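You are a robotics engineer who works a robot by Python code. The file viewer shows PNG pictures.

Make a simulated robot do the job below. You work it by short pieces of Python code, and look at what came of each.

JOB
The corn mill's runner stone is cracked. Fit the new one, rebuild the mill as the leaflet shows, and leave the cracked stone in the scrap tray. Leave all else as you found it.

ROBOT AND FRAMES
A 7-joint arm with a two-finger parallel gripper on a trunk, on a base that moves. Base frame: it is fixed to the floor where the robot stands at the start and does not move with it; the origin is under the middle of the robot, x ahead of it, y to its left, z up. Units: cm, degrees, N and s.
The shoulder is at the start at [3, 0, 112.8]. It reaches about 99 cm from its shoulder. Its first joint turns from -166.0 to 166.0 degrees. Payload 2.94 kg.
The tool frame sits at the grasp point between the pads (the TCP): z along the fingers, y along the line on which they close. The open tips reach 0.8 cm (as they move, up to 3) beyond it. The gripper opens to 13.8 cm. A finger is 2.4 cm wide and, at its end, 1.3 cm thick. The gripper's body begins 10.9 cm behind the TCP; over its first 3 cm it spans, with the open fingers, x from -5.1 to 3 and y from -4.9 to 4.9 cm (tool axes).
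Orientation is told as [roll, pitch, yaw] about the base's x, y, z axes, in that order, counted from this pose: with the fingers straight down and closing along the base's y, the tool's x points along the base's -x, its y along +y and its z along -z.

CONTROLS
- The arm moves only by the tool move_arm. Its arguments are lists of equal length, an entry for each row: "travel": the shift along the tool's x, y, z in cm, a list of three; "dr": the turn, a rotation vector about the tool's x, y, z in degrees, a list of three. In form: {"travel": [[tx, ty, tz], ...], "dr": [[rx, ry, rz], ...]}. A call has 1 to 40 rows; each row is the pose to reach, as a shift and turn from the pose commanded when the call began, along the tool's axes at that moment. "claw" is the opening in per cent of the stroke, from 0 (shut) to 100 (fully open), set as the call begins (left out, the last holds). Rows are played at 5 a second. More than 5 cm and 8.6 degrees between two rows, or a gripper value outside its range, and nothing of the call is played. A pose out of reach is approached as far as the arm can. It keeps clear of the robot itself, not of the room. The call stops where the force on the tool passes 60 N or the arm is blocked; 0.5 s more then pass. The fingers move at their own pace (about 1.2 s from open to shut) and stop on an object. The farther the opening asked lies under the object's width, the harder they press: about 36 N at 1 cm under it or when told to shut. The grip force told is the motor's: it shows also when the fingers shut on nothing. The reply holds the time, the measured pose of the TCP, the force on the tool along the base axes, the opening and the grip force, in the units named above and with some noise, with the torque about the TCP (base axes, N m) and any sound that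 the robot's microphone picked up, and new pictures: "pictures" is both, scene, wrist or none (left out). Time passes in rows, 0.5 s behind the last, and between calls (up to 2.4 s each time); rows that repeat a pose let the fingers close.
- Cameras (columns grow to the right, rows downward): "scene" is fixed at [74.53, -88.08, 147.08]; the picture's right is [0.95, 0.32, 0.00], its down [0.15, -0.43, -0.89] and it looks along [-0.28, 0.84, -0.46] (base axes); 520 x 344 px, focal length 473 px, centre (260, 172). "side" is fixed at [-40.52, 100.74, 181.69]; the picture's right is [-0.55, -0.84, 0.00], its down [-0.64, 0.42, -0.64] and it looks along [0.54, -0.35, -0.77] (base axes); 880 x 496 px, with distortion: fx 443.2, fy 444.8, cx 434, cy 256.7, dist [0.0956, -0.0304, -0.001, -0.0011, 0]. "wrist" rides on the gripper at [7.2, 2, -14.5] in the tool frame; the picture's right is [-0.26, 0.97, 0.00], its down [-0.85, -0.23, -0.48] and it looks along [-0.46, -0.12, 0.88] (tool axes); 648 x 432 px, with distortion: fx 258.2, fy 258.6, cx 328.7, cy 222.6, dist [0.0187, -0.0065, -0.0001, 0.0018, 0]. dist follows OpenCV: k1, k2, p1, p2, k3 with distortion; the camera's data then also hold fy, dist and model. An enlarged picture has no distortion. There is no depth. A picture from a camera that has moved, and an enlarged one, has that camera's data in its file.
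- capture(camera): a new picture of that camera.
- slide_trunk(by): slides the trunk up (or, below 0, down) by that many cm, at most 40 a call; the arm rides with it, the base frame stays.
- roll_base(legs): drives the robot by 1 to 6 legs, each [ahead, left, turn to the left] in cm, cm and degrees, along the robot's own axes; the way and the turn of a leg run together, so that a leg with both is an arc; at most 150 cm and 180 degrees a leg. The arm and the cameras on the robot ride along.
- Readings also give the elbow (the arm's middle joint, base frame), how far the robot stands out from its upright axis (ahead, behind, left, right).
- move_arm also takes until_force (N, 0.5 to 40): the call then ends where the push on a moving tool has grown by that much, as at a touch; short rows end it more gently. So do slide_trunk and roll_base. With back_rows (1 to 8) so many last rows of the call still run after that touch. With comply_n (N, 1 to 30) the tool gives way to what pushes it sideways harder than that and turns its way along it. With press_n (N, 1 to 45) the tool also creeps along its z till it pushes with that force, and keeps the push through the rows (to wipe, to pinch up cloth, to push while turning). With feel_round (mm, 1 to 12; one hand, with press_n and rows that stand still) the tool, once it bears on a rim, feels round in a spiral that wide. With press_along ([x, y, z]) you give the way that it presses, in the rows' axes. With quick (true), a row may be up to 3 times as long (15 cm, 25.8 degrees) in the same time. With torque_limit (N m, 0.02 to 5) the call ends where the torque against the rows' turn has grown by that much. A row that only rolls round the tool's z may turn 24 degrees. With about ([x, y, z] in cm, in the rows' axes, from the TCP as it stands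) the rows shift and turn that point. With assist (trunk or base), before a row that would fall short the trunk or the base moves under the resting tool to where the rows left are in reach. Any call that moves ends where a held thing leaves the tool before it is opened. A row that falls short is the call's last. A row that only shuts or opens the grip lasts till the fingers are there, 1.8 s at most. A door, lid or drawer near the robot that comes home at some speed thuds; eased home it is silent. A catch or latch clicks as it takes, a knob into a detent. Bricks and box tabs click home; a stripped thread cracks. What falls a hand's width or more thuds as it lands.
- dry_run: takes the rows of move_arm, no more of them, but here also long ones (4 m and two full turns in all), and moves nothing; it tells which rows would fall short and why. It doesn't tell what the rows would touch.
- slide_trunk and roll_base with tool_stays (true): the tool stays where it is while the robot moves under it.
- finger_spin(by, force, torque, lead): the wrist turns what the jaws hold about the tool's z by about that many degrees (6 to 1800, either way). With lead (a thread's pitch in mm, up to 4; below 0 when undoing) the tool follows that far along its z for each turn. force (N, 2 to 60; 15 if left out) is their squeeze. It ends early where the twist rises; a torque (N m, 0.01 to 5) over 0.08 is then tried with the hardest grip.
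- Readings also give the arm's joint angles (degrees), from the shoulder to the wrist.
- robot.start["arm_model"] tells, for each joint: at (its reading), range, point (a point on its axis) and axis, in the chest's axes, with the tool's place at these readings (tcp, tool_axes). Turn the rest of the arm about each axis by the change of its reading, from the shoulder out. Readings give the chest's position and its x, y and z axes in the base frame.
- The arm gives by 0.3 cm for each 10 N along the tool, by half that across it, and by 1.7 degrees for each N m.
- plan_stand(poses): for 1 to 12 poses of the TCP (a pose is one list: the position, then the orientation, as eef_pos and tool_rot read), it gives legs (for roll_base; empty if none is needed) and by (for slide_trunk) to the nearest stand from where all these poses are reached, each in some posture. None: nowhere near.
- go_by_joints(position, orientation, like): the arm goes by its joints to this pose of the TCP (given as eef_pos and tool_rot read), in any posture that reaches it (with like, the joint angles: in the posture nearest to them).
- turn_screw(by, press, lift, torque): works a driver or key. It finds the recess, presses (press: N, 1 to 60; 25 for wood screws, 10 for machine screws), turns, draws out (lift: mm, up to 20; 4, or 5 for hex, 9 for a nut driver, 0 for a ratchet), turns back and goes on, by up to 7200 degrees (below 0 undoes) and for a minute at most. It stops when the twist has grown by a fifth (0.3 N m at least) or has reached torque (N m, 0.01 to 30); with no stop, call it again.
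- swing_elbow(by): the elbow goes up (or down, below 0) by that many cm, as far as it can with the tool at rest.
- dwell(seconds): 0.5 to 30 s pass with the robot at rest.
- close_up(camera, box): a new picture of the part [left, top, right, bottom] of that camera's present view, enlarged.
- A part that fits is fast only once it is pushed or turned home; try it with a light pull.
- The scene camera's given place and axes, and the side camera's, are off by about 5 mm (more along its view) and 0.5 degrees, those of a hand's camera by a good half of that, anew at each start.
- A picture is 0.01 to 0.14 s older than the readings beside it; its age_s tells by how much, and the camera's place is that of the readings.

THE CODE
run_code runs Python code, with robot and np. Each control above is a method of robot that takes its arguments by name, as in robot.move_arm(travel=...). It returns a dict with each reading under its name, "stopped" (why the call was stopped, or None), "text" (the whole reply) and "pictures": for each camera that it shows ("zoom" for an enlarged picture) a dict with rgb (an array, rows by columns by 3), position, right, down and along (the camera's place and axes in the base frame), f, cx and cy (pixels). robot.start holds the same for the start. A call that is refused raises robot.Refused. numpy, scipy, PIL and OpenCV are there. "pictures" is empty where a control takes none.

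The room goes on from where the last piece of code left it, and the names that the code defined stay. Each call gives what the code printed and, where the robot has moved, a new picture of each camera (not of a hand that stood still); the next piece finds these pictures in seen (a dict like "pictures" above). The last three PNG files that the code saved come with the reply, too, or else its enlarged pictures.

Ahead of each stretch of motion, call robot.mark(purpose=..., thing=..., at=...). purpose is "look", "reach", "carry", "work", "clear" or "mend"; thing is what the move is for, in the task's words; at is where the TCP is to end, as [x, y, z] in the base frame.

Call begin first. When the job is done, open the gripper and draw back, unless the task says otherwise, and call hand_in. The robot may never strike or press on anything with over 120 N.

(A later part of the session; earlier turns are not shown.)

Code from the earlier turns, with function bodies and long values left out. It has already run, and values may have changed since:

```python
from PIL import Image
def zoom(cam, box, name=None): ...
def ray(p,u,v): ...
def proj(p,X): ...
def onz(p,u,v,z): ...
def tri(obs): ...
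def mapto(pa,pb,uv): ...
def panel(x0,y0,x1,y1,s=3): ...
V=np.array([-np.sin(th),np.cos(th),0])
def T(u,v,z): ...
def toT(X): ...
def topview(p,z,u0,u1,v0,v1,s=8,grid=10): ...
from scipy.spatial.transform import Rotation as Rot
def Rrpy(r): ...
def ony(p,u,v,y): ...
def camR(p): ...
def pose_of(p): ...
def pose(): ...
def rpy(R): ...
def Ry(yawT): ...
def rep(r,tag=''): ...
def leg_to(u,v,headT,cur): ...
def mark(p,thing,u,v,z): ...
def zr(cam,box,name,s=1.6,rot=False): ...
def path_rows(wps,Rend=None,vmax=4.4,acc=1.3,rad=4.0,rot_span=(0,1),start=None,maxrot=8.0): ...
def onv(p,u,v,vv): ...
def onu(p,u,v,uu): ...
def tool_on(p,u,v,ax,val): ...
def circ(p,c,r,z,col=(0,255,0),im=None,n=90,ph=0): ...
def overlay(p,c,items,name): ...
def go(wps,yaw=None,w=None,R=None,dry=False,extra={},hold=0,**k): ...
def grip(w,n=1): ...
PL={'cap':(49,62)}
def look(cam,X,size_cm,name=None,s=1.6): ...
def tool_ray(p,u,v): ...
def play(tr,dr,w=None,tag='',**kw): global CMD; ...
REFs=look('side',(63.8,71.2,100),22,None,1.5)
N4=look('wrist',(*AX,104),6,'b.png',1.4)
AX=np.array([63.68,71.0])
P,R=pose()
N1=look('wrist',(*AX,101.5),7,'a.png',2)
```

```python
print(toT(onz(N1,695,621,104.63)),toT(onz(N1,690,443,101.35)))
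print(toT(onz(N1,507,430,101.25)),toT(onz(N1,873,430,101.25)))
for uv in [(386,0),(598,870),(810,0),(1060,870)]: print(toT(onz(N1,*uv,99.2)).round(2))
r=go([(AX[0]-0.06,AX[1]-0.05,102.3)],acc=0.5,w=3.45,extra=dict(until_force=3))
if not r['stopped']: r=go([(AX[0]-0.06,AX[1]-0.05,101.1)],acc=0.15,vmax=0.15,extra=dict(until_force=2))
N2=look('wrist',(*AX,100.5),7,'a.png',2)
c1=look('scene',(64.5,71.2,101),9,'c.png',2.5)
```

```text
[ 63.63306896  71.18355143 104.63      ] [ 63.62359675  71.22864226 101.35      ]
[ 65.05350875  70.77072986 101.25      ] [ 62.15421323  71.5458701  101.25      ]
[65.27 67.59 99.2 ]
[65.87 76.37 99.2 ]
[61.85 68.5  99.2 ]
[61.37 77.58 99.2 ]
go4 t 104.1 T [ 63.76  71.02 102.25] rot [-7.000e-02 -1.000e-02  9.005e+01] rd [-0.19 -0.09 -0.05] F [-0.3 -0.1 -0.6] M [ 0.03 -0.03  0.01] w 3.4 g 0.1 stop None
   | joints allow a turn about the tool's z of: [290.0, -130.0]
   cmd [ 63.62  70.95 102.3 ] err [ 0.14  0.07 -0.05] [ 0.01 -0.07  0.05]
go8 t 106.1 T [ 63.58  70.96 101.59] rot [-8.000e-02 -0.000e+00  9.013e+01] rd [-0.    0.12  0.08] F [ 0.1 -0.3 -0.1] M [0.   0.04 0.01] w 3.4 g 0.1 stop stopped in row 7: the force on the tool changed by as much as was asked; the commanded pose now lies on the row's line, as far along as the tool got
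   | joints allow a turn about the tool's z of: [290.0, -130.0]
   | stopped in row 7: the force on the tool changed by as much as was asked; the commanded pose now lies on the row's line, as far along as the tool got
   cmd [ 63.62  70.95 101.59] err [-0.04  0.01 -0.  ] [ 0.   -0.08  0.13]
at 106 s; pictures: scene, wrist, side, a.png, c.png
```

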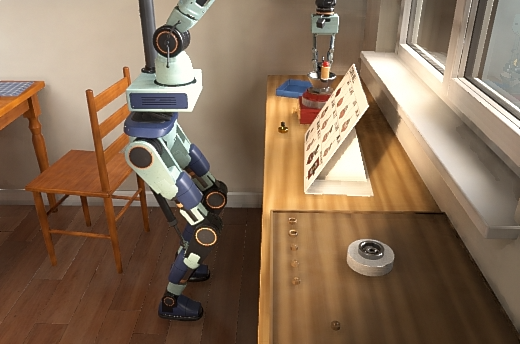

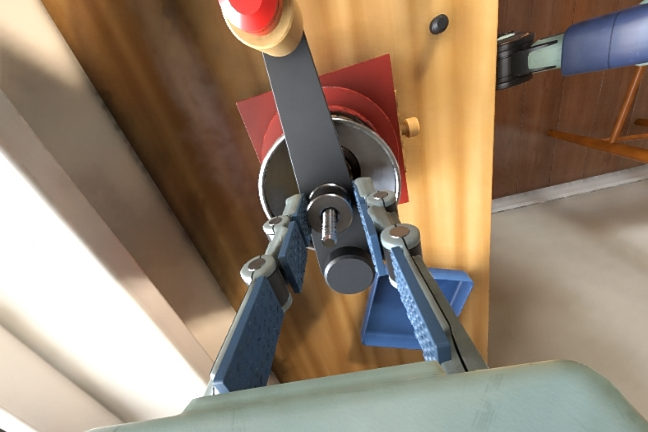

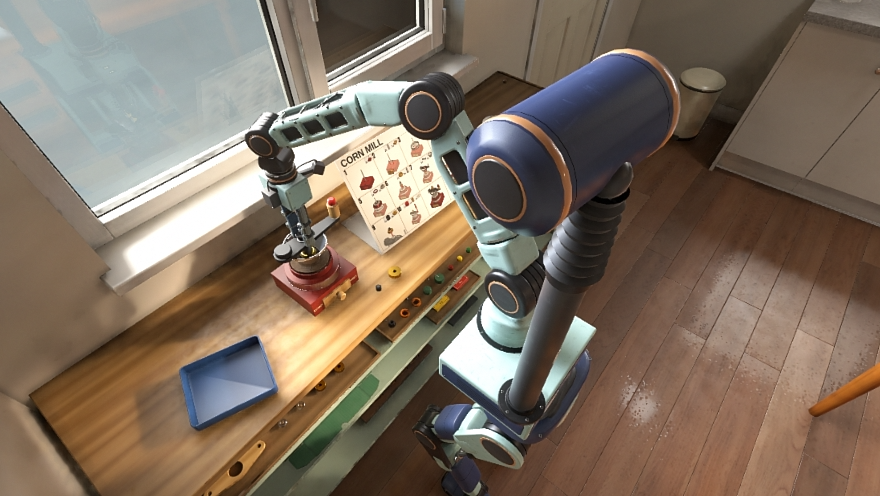

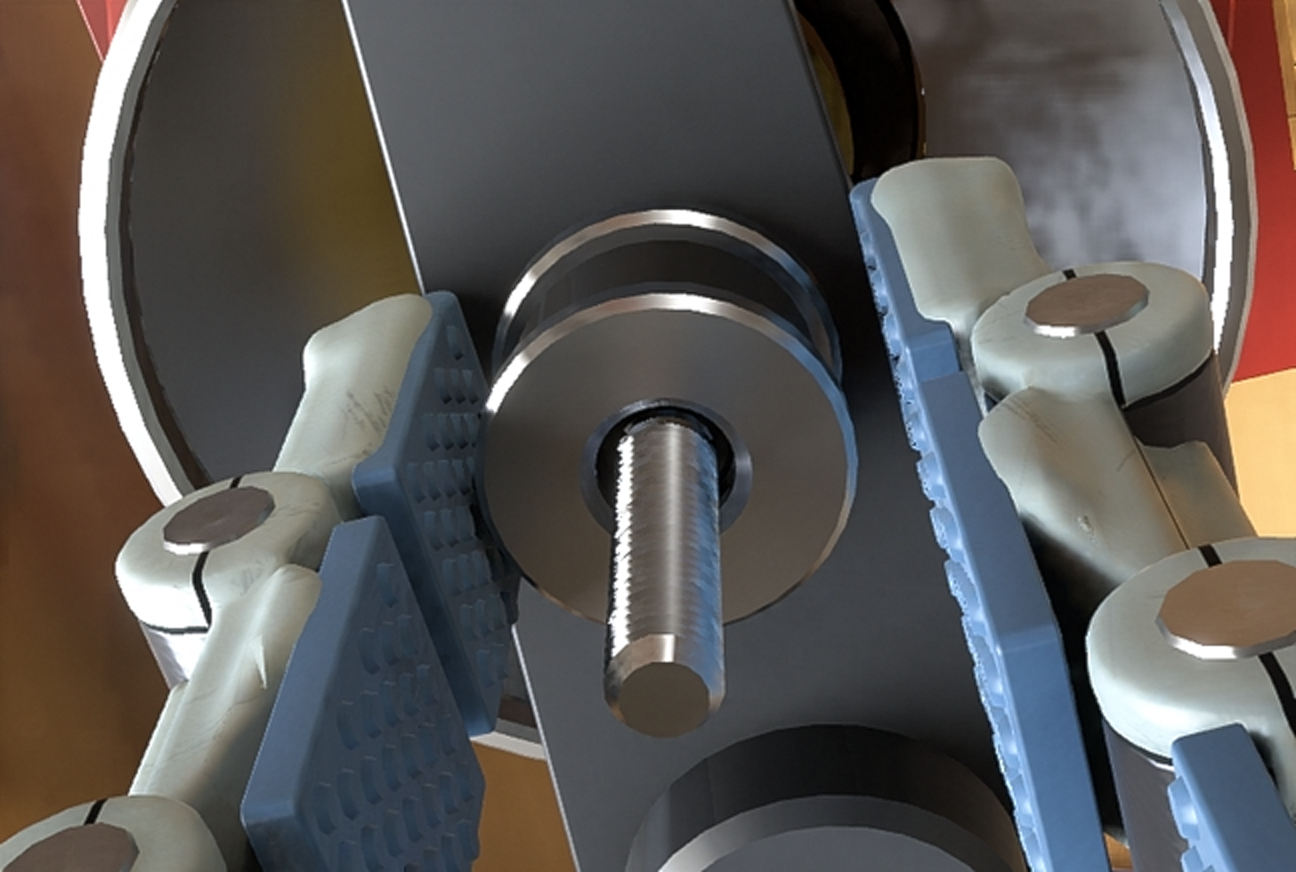

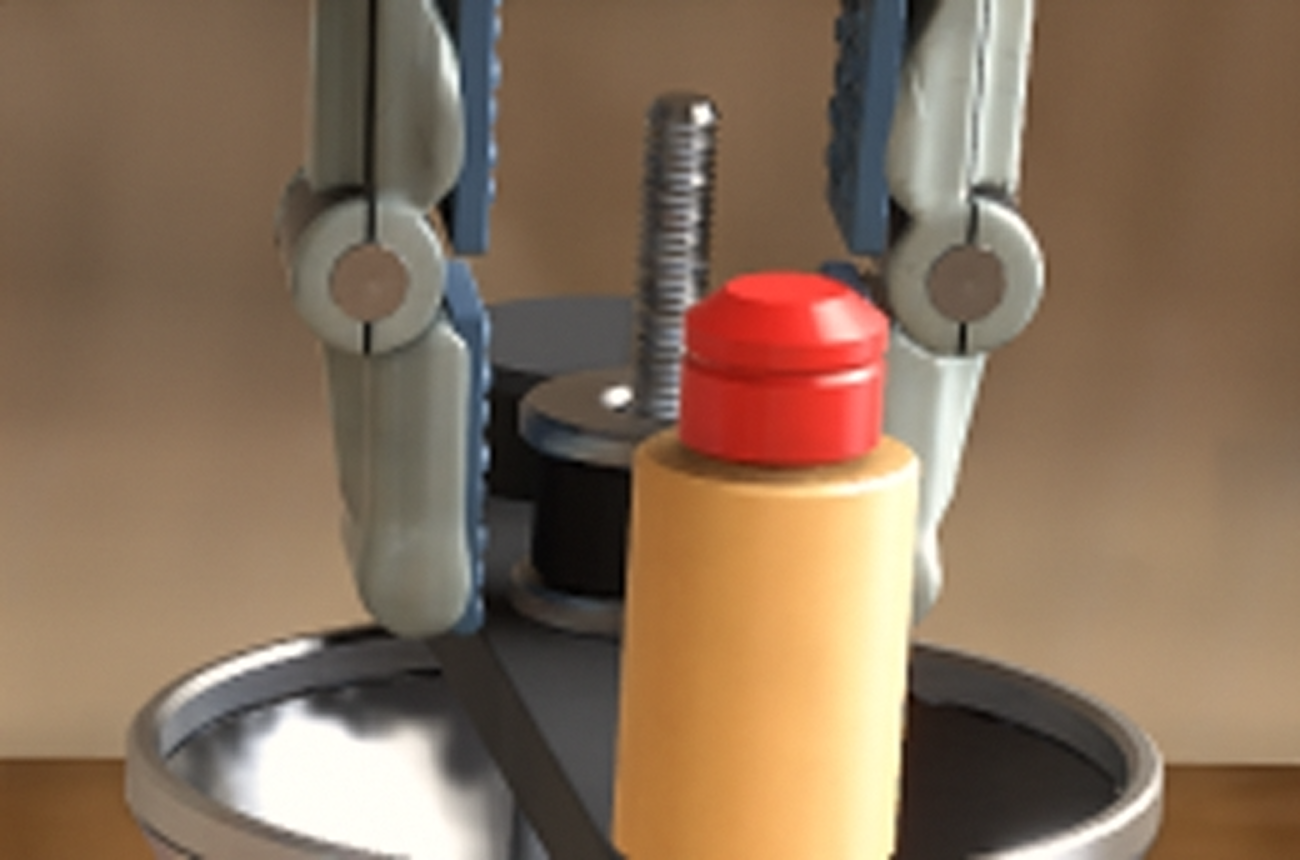

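```python
print(toT(onz(N2,665,699,104.63)),toT(onz(N2,666,473,101.35)))
X,e=tri([(N2,665,699),(N1,695,621)]);print(toT(X),e)
r=grip(1.9)
N3=look('wrist',(*AX,100.5),7,'a.png',2)
c1=look('scene',(64.5,71.2,101),9,'c.png',2.5)
s1=look('side',(63.8,71.2,100),22,None,1.5)
Image.fromarray(np.vstack([REFs['rgb'],s1['rgb']])).save('b.png')
```

```text
[ 63.76415565  70.93833662 104.63      ] [ 63.76517719  70.97860699 101.35      ]
[ 63.85257251  71.68893682 103.51466043] [0.11, 0.11]
grip t 106.8 T [ 63.7   70.97 101.61] rot [-2.50e-01 -7.00e-02  9.01e+01] rd [ 0.1   0.05 -0.07] F [ 2.4  0.1 -0.1] M [-0.01 -0.05  0.02] w 2.84 g 31.0 stop None
   | mean force: [1.57, 0.59, 0.35]
   | joints allow a turn about the tool's z of: [290.0, -130.0]
   cmd [ 63.62  70.95 101.59] err [0.08 0.02 0.01] [ 0.07 -0.25  0.1 ]
at 107 s; pictures: scene, wrist, side, a.png, c.png, b.png
```

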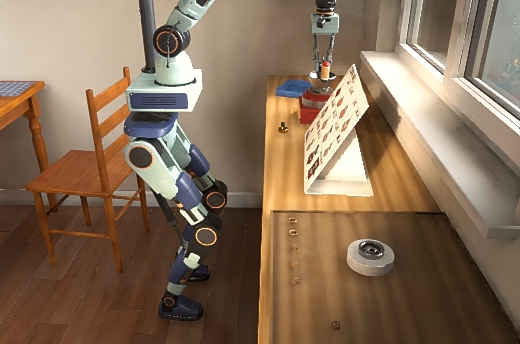

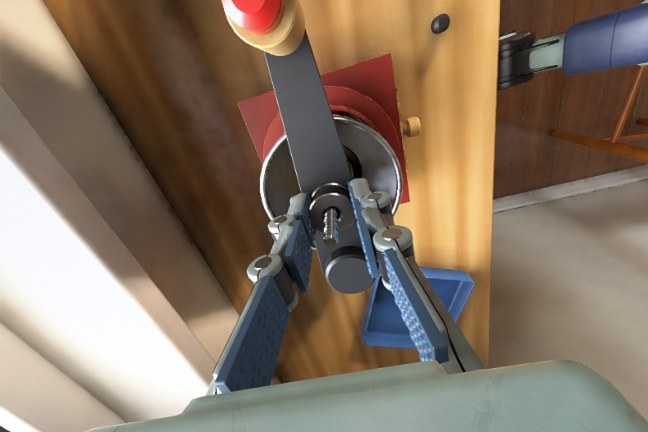

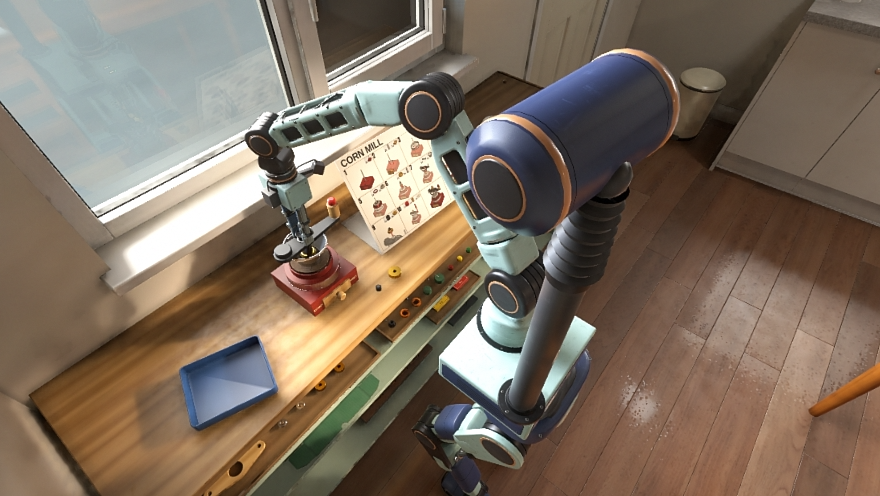

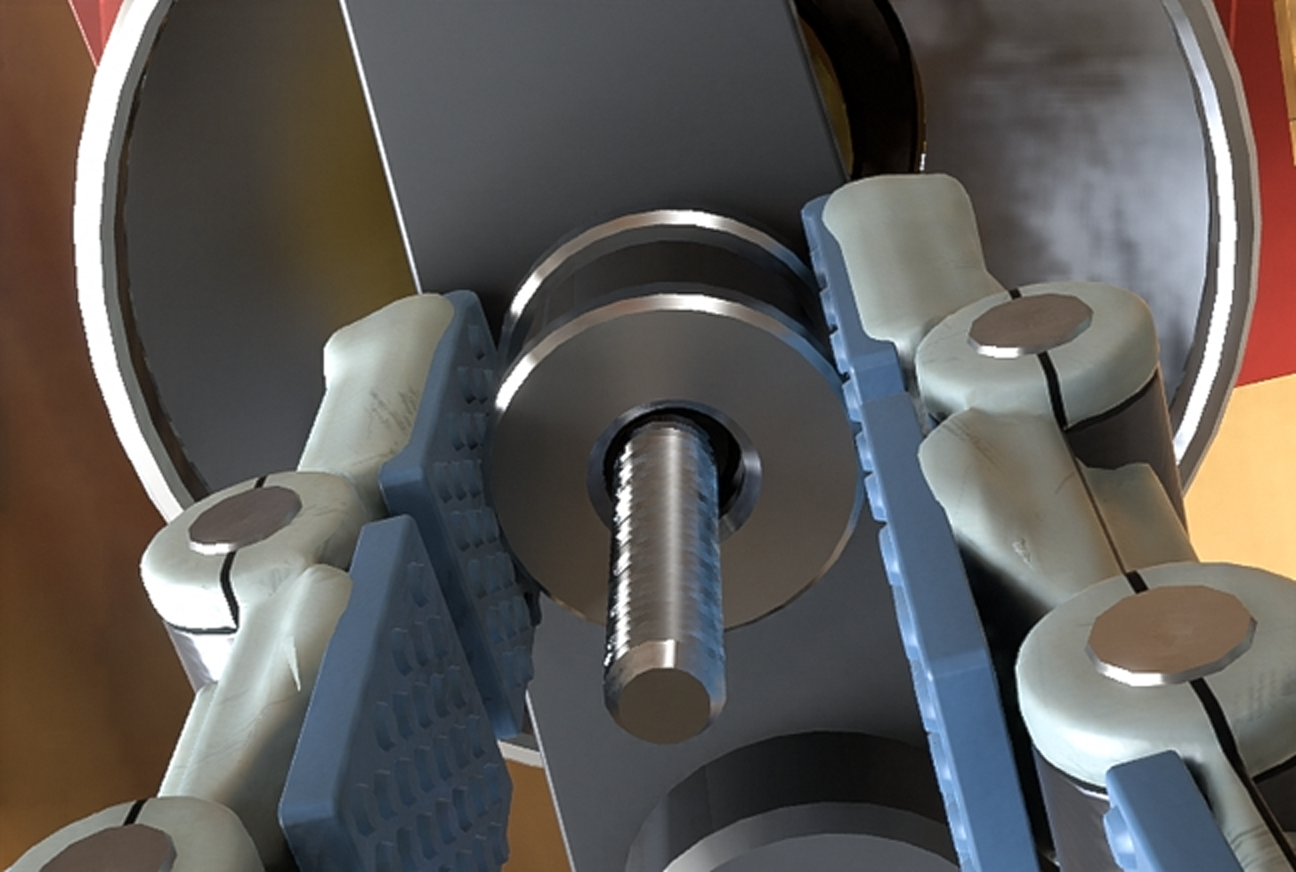

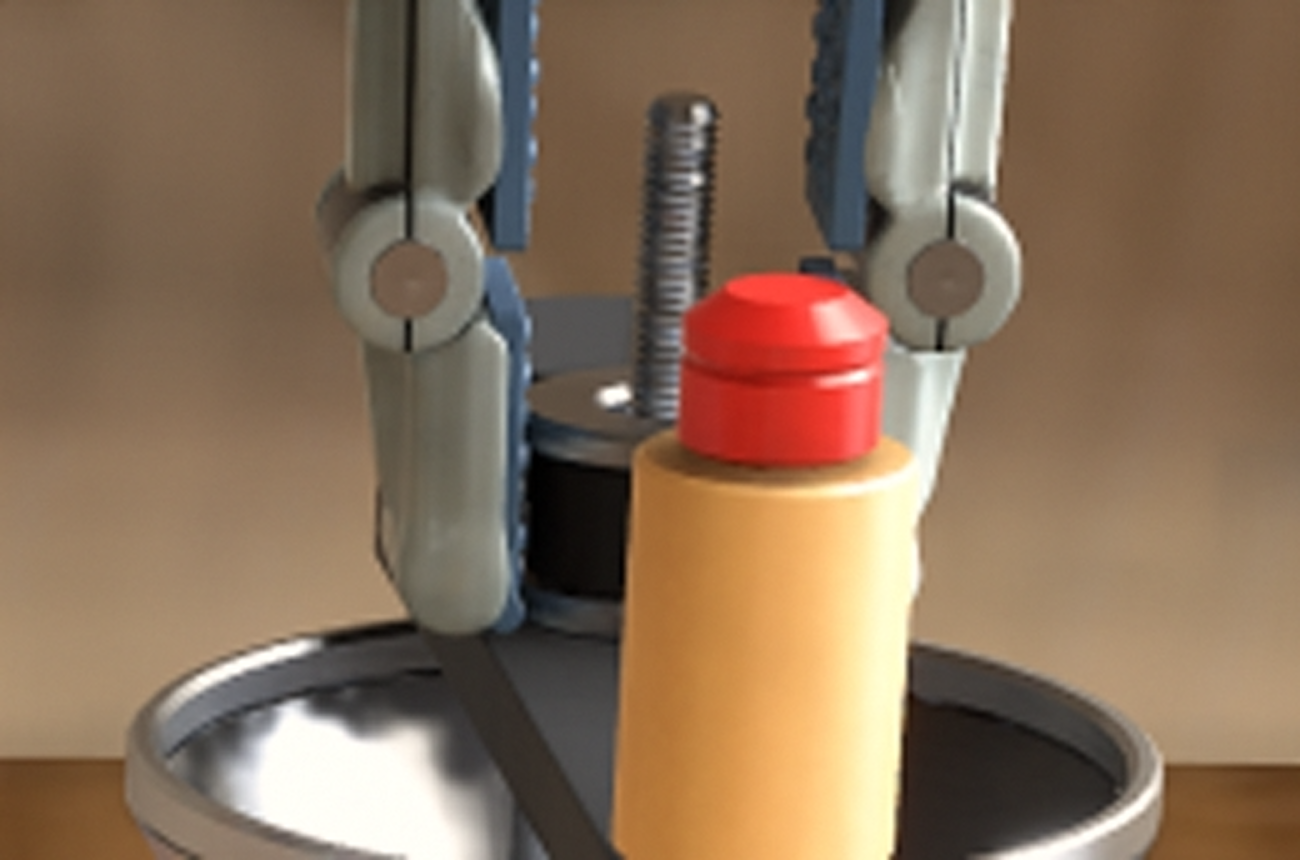

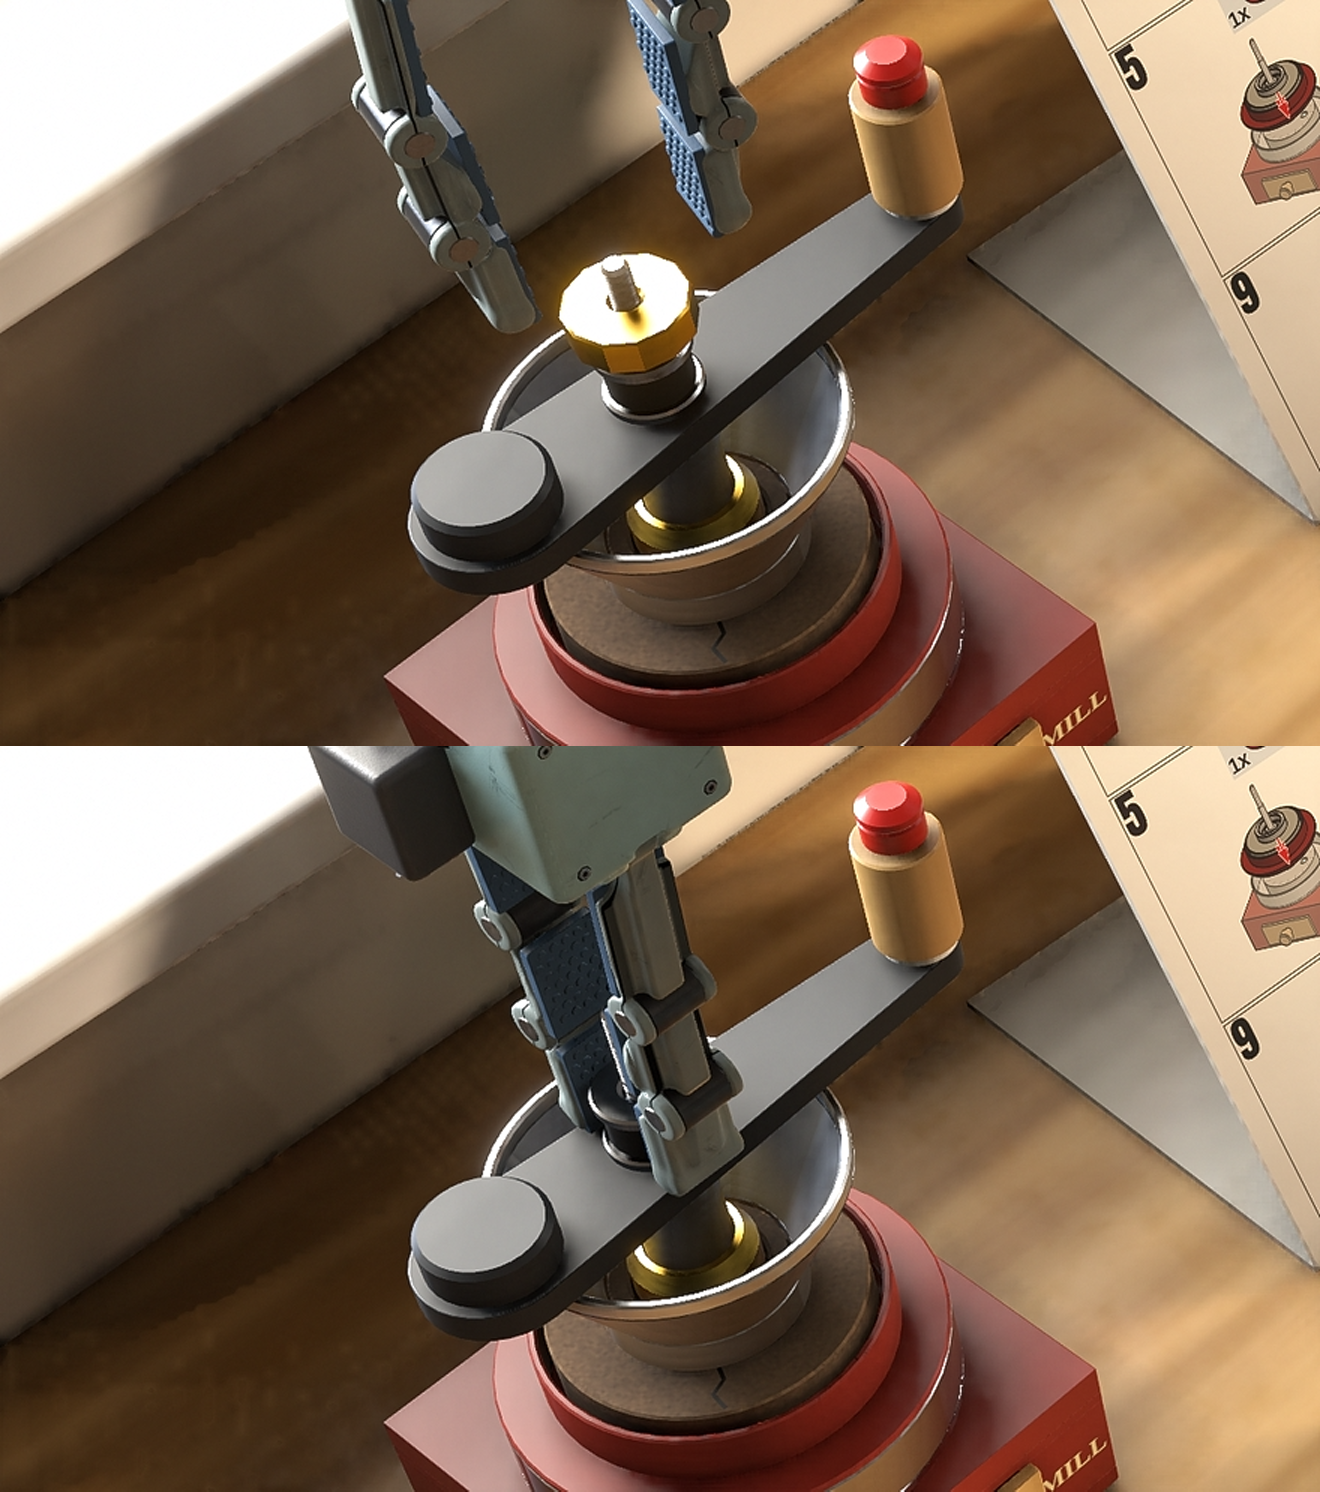

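```python
mark('carry','the two washers and the rubber buffer',49,48,82.9)
r=go([(63.71,70.96,102.3),(63.72,70.98,108.8)],acc=0.4,vmax=1.6,extra=dict(until_force=8))
N4=look('wrist',(*AX,106.5),8,'a.png',2)
c1=look('scene',(64.5,71.2,104),13,'c.png',2.5)
s1=look('side',(63.8,71.2,103),12,'b.png',1.5)
```

```text
go8 t 110.1 T [ 63.69  70.98 108.75] rot [-1.600e-01 -3.000e-02  9.015e+01] rd [-0.06  0.1   0.06] F [-0.  -0.7  0. ] M [0.03 0.01 0.01] w 2.84 g 31.3 stop None
   | joints allow a turn about the tool's z of: [260.0, -130.0]
   cmd [ 63.72  70.98 108.8 ] err [-0.03 -0.   -0.05] [ 0.03 -0.16  0.15]
at 110 s; pictures: scene, wrist, side, a.png, c.png, b.png
```

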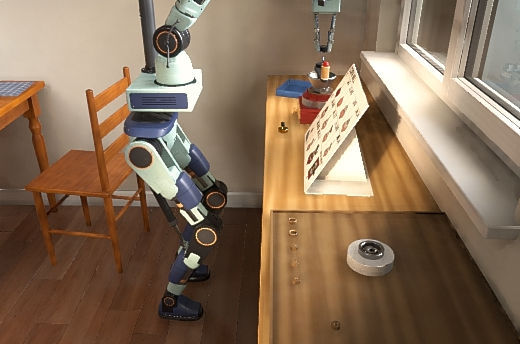

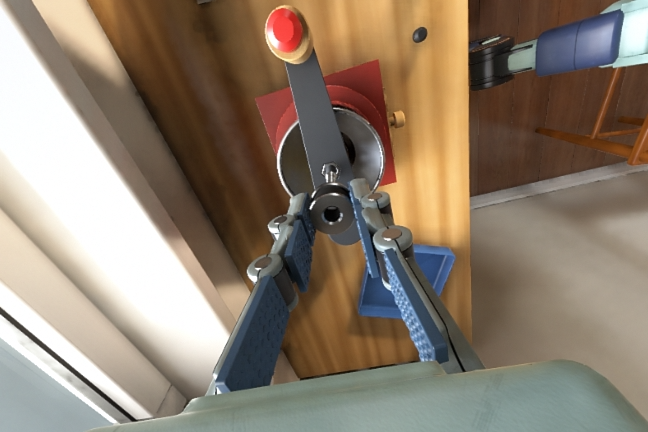

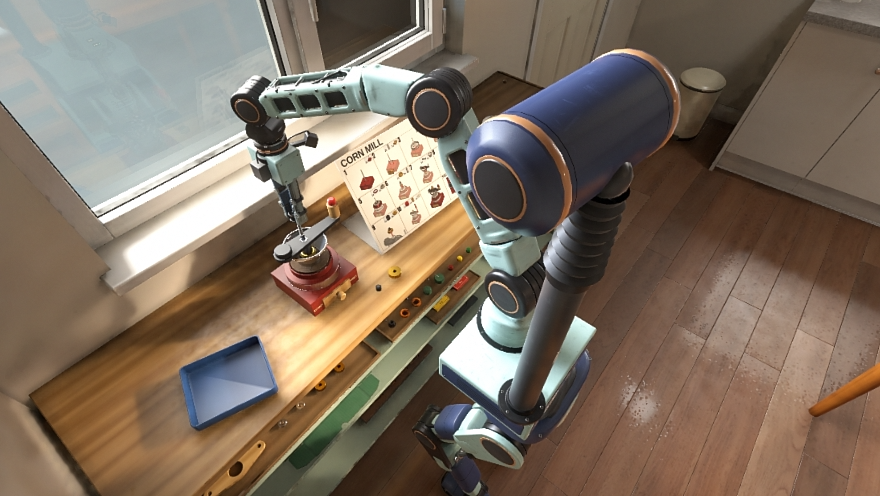

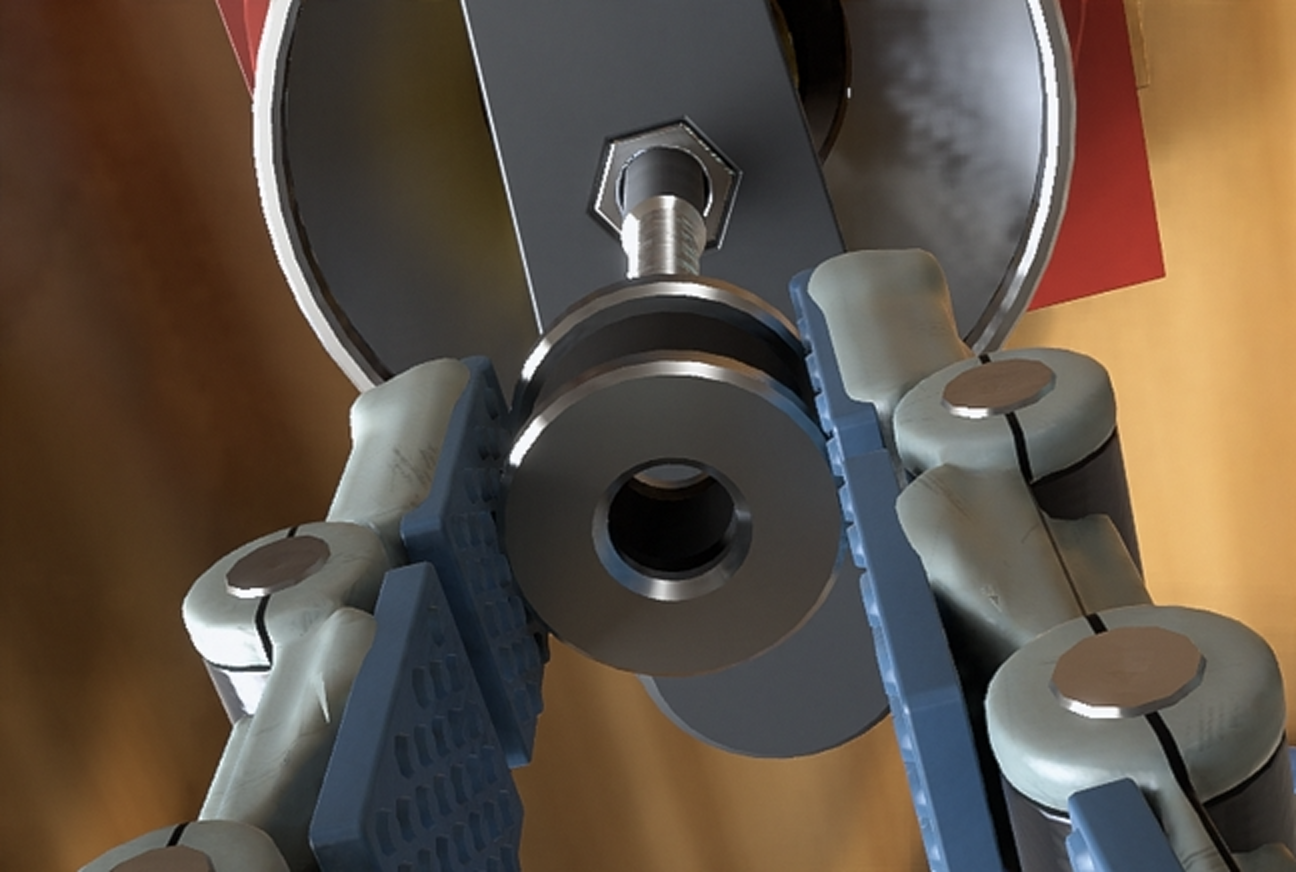

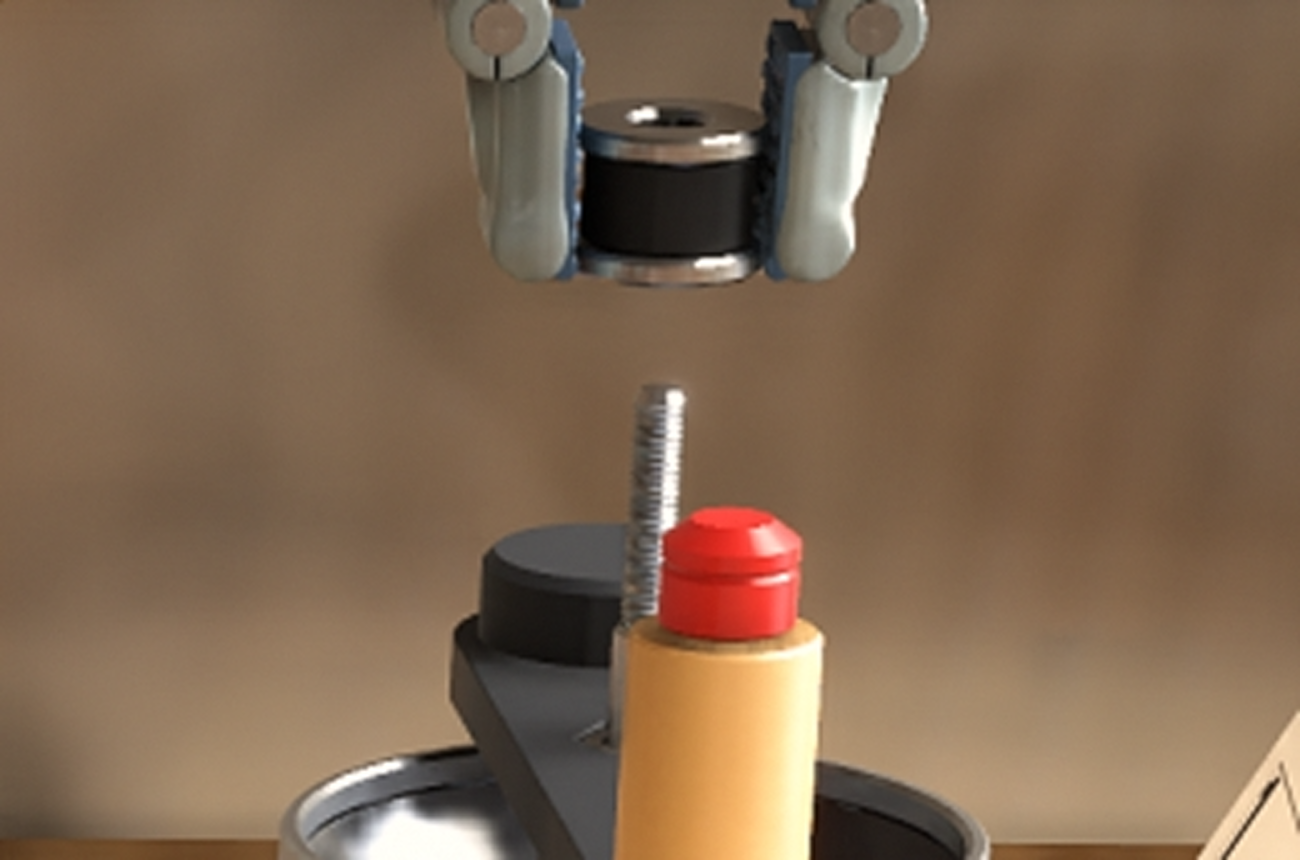

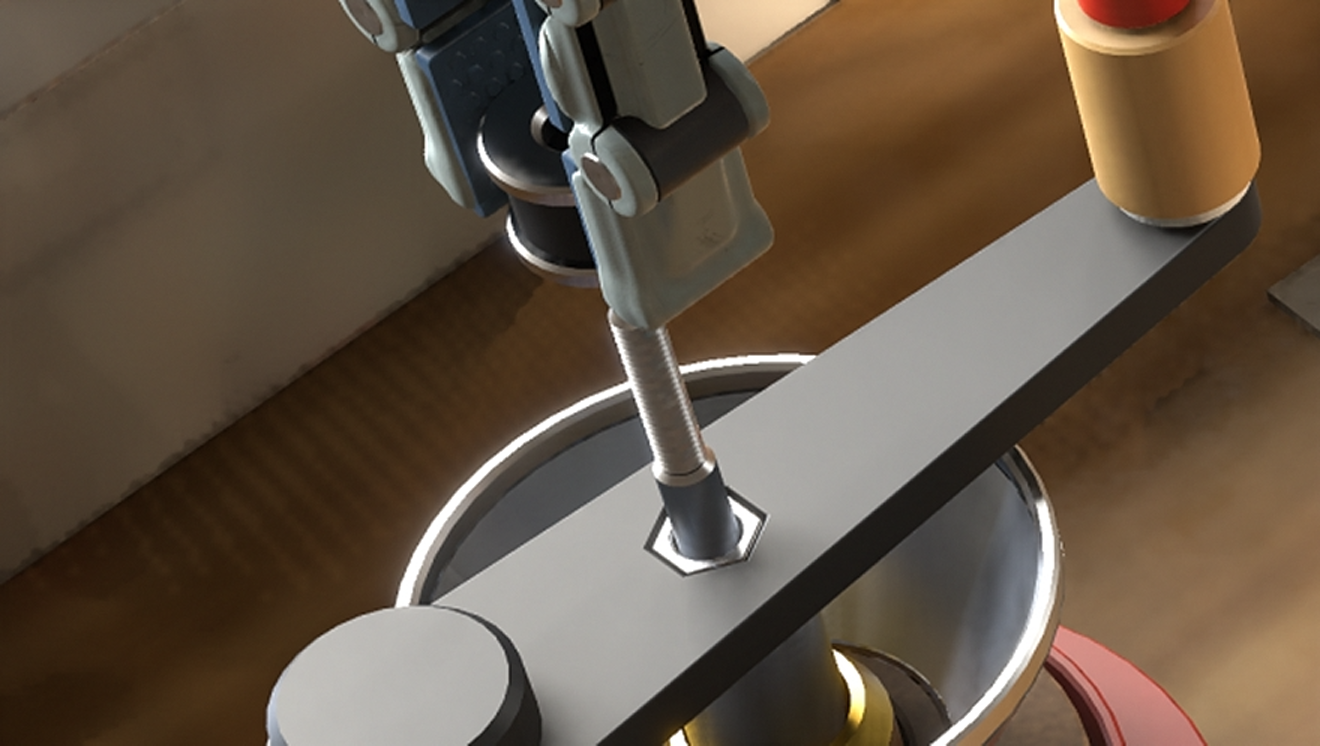

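```python
hx=np.array([toT(onz(N4,u,v,99.3))[:2] for u,v in [(686,115),(743,172),(724,248),(586,211),(606,139)]])
d=hx-(hx[1]+hx[3])/2;print((hx[1]+hx[3])/2,np.linalg.norm(d,axis=1),np.degrees(np.arctan2(d[:,1],d[:,0])))
STK0=N4
r=go([(53,64,109),(49,48,97),(49,48,83.9)],90,rad=[7,7],acc=0.8,vmax=3.6)
r=go([(49,48,82.4)],acc=0.15,vmax=0.15,extra=dict(until_force=2))
Bc=look('scene',(49.7,48,82),10,'c.png',2)
B=look('wrist',(49,48,82),7,'b.png',1.4)
```

```text
[63.71782617 70.9550561 ] [0.99870208 1.01034099 1.05595704 1.01034099 0.9788575 ] [-120.35692924  179.3469614   121.09368378   -0.6530386   -57.77320416]
go16 t 113.6 T [48.84 47.85 83.95] rot [-1.000e-02  2.000e-02  9.021e+01] rd [ 0.02  0.1  -0.06] F [-0.3  0.3 -0.5] M [0.   0.01 0.01] w 2.84 g 30.9 stop None
   | joints allow a turn about the tool's z of: [330.0, -120.0]
   cmd [49.  48.  83.9] err [-0.16 -0.15  0.05] [-0.02 -0.01  0.21]
go11 t 115.9 T [49.15 47.92 83.01] rot [-1.800e-01 -7.000e-02  9.017e+01] rd [-0.04 -0.05  0.03] F [ 0.1  0.2 -0.2] M [ 0.01 -0.   -0.01] w 2.84 g 31.5 stop stopped in row 9: the force on the tool changed by as much as was asked; the commanded pose now lies on the row's line, as far along as the tool got
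   | joints allow a turn about the tool's z of: [330.0, -120.0]
   | stopped in row 9: the force on the tool changed by as much as was asked; the commanded pose now lies on the row's line, as far along as the tool got
   cmd [49.   48.   83.01] err [ 0.15 -0.08 -0.  ] [ 0.07 -0.18  0.17]
at 116 s; pictures: scene, wrist, side, c.png, b.png
```

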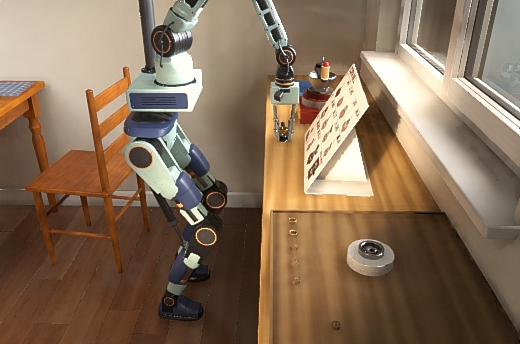

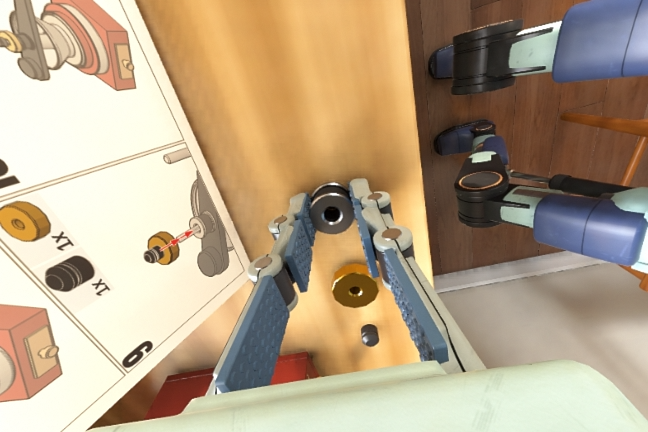

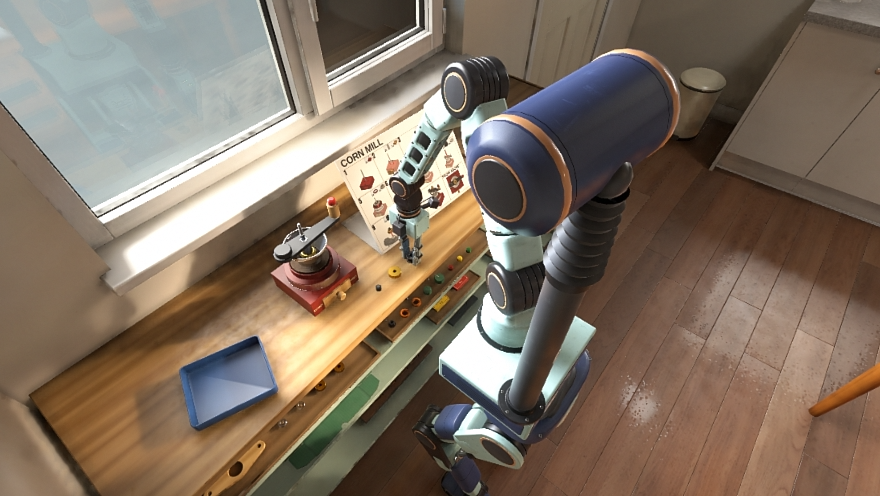

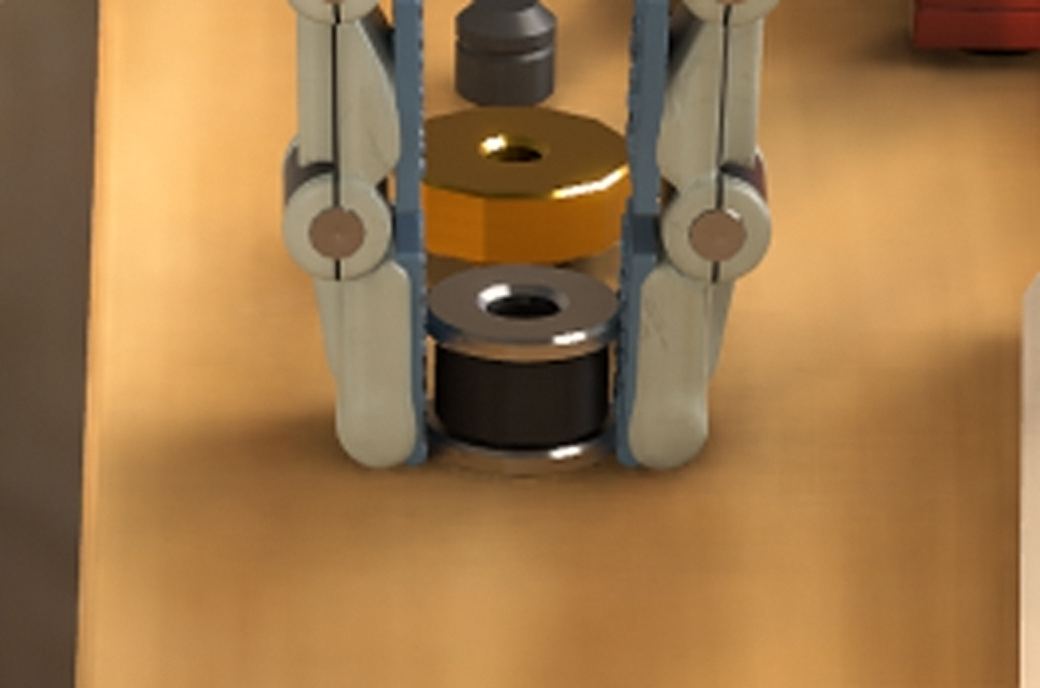

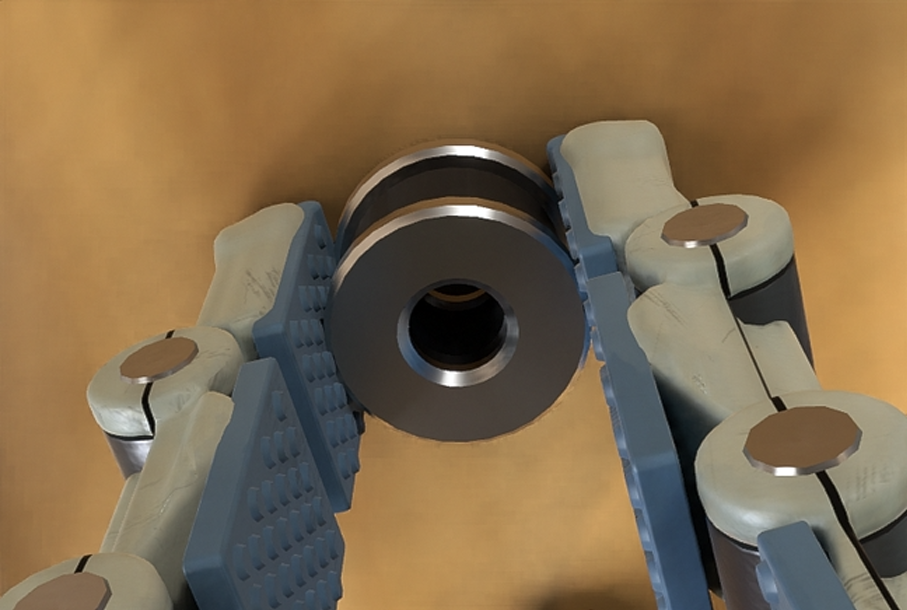

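```python
mark('clear','the two washers and the rubber buffer',49,48,88)
grip(3.9)
PL['stack_tcp']=toT(pose()[0])
Bst=look('wrist',(49,48,82),7,'b.png',1.4)
mark('reach','the crank',63.72,70.0,100.15)
r=go([(49,48,95),(51,59,109.5),(63.72,70,109.5),(63.72,70,103.0)],90,w=5.3,rad=[7,7,2.5])
r=go([(63.72,70,100.2)],acc=0.5,extra=dict(until_force=4))
N1=look('wrist',(*AX,99.5),9,'a.png',2)
c1=look('scene',(64.5,71.2,100),12,'c.png',2.5)
```

```text
grip t 116.5 T [49.09 47.93 83.03] rot [-1.400e-01 -6.000e-02  9.016e+01] rd [0.15 0.   0.02] F [-0.8  0.4  0. ] M [-0.    0.06  0.  ] w 3.86 g 0.6 stop None
   | mean force: [0.06, 0.05, -0.12]
   | joints allow a turn about the tool's z of: [330.0, -120.0]
   cmd [49.   48.   83.01] err [ 0.09 -0.07  0.02] [ 0.06 -0.14  0.16]
go15 t 119.9 T [ 63.6   70.06 102.93] rot [ 2.000e-02 -2.000e-02  9.018e+01] rd [ 0.1  -0.13  0.09] F [ 0.7 -0.1 -0.5] M [-0.    0.03 -0.03] w 5.29 g 0.1 stop None
   | joints allow a turn about the tool's z of: [290.0, -130.0]
   cmd [ 63.72  70.   103.  ] err [-0.12  0.05 -0.07] [0.02 0.02 0.18]
go4 t 121.3 T [ 63.8  70.1 100. ] rot [-1.000e-01 -6.000e-02  9.012e+01] rd [-0.1   0.13  0.14] F [0.7 0.2 0. ] M [-0.03 -0.04 -0.03] w 5.29 g 0.0 stop None
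   | joints allow a turn about the tool's z of: [290.0, -130.0]
   cmd [ 63.72  70.   100.2 ] err [ 0.08  0.09 -0.2 ] [ 0.06 -0.1   0.12]
at 121 s; pictures: scene, wrist, side, b.png, a.png, c.png
```

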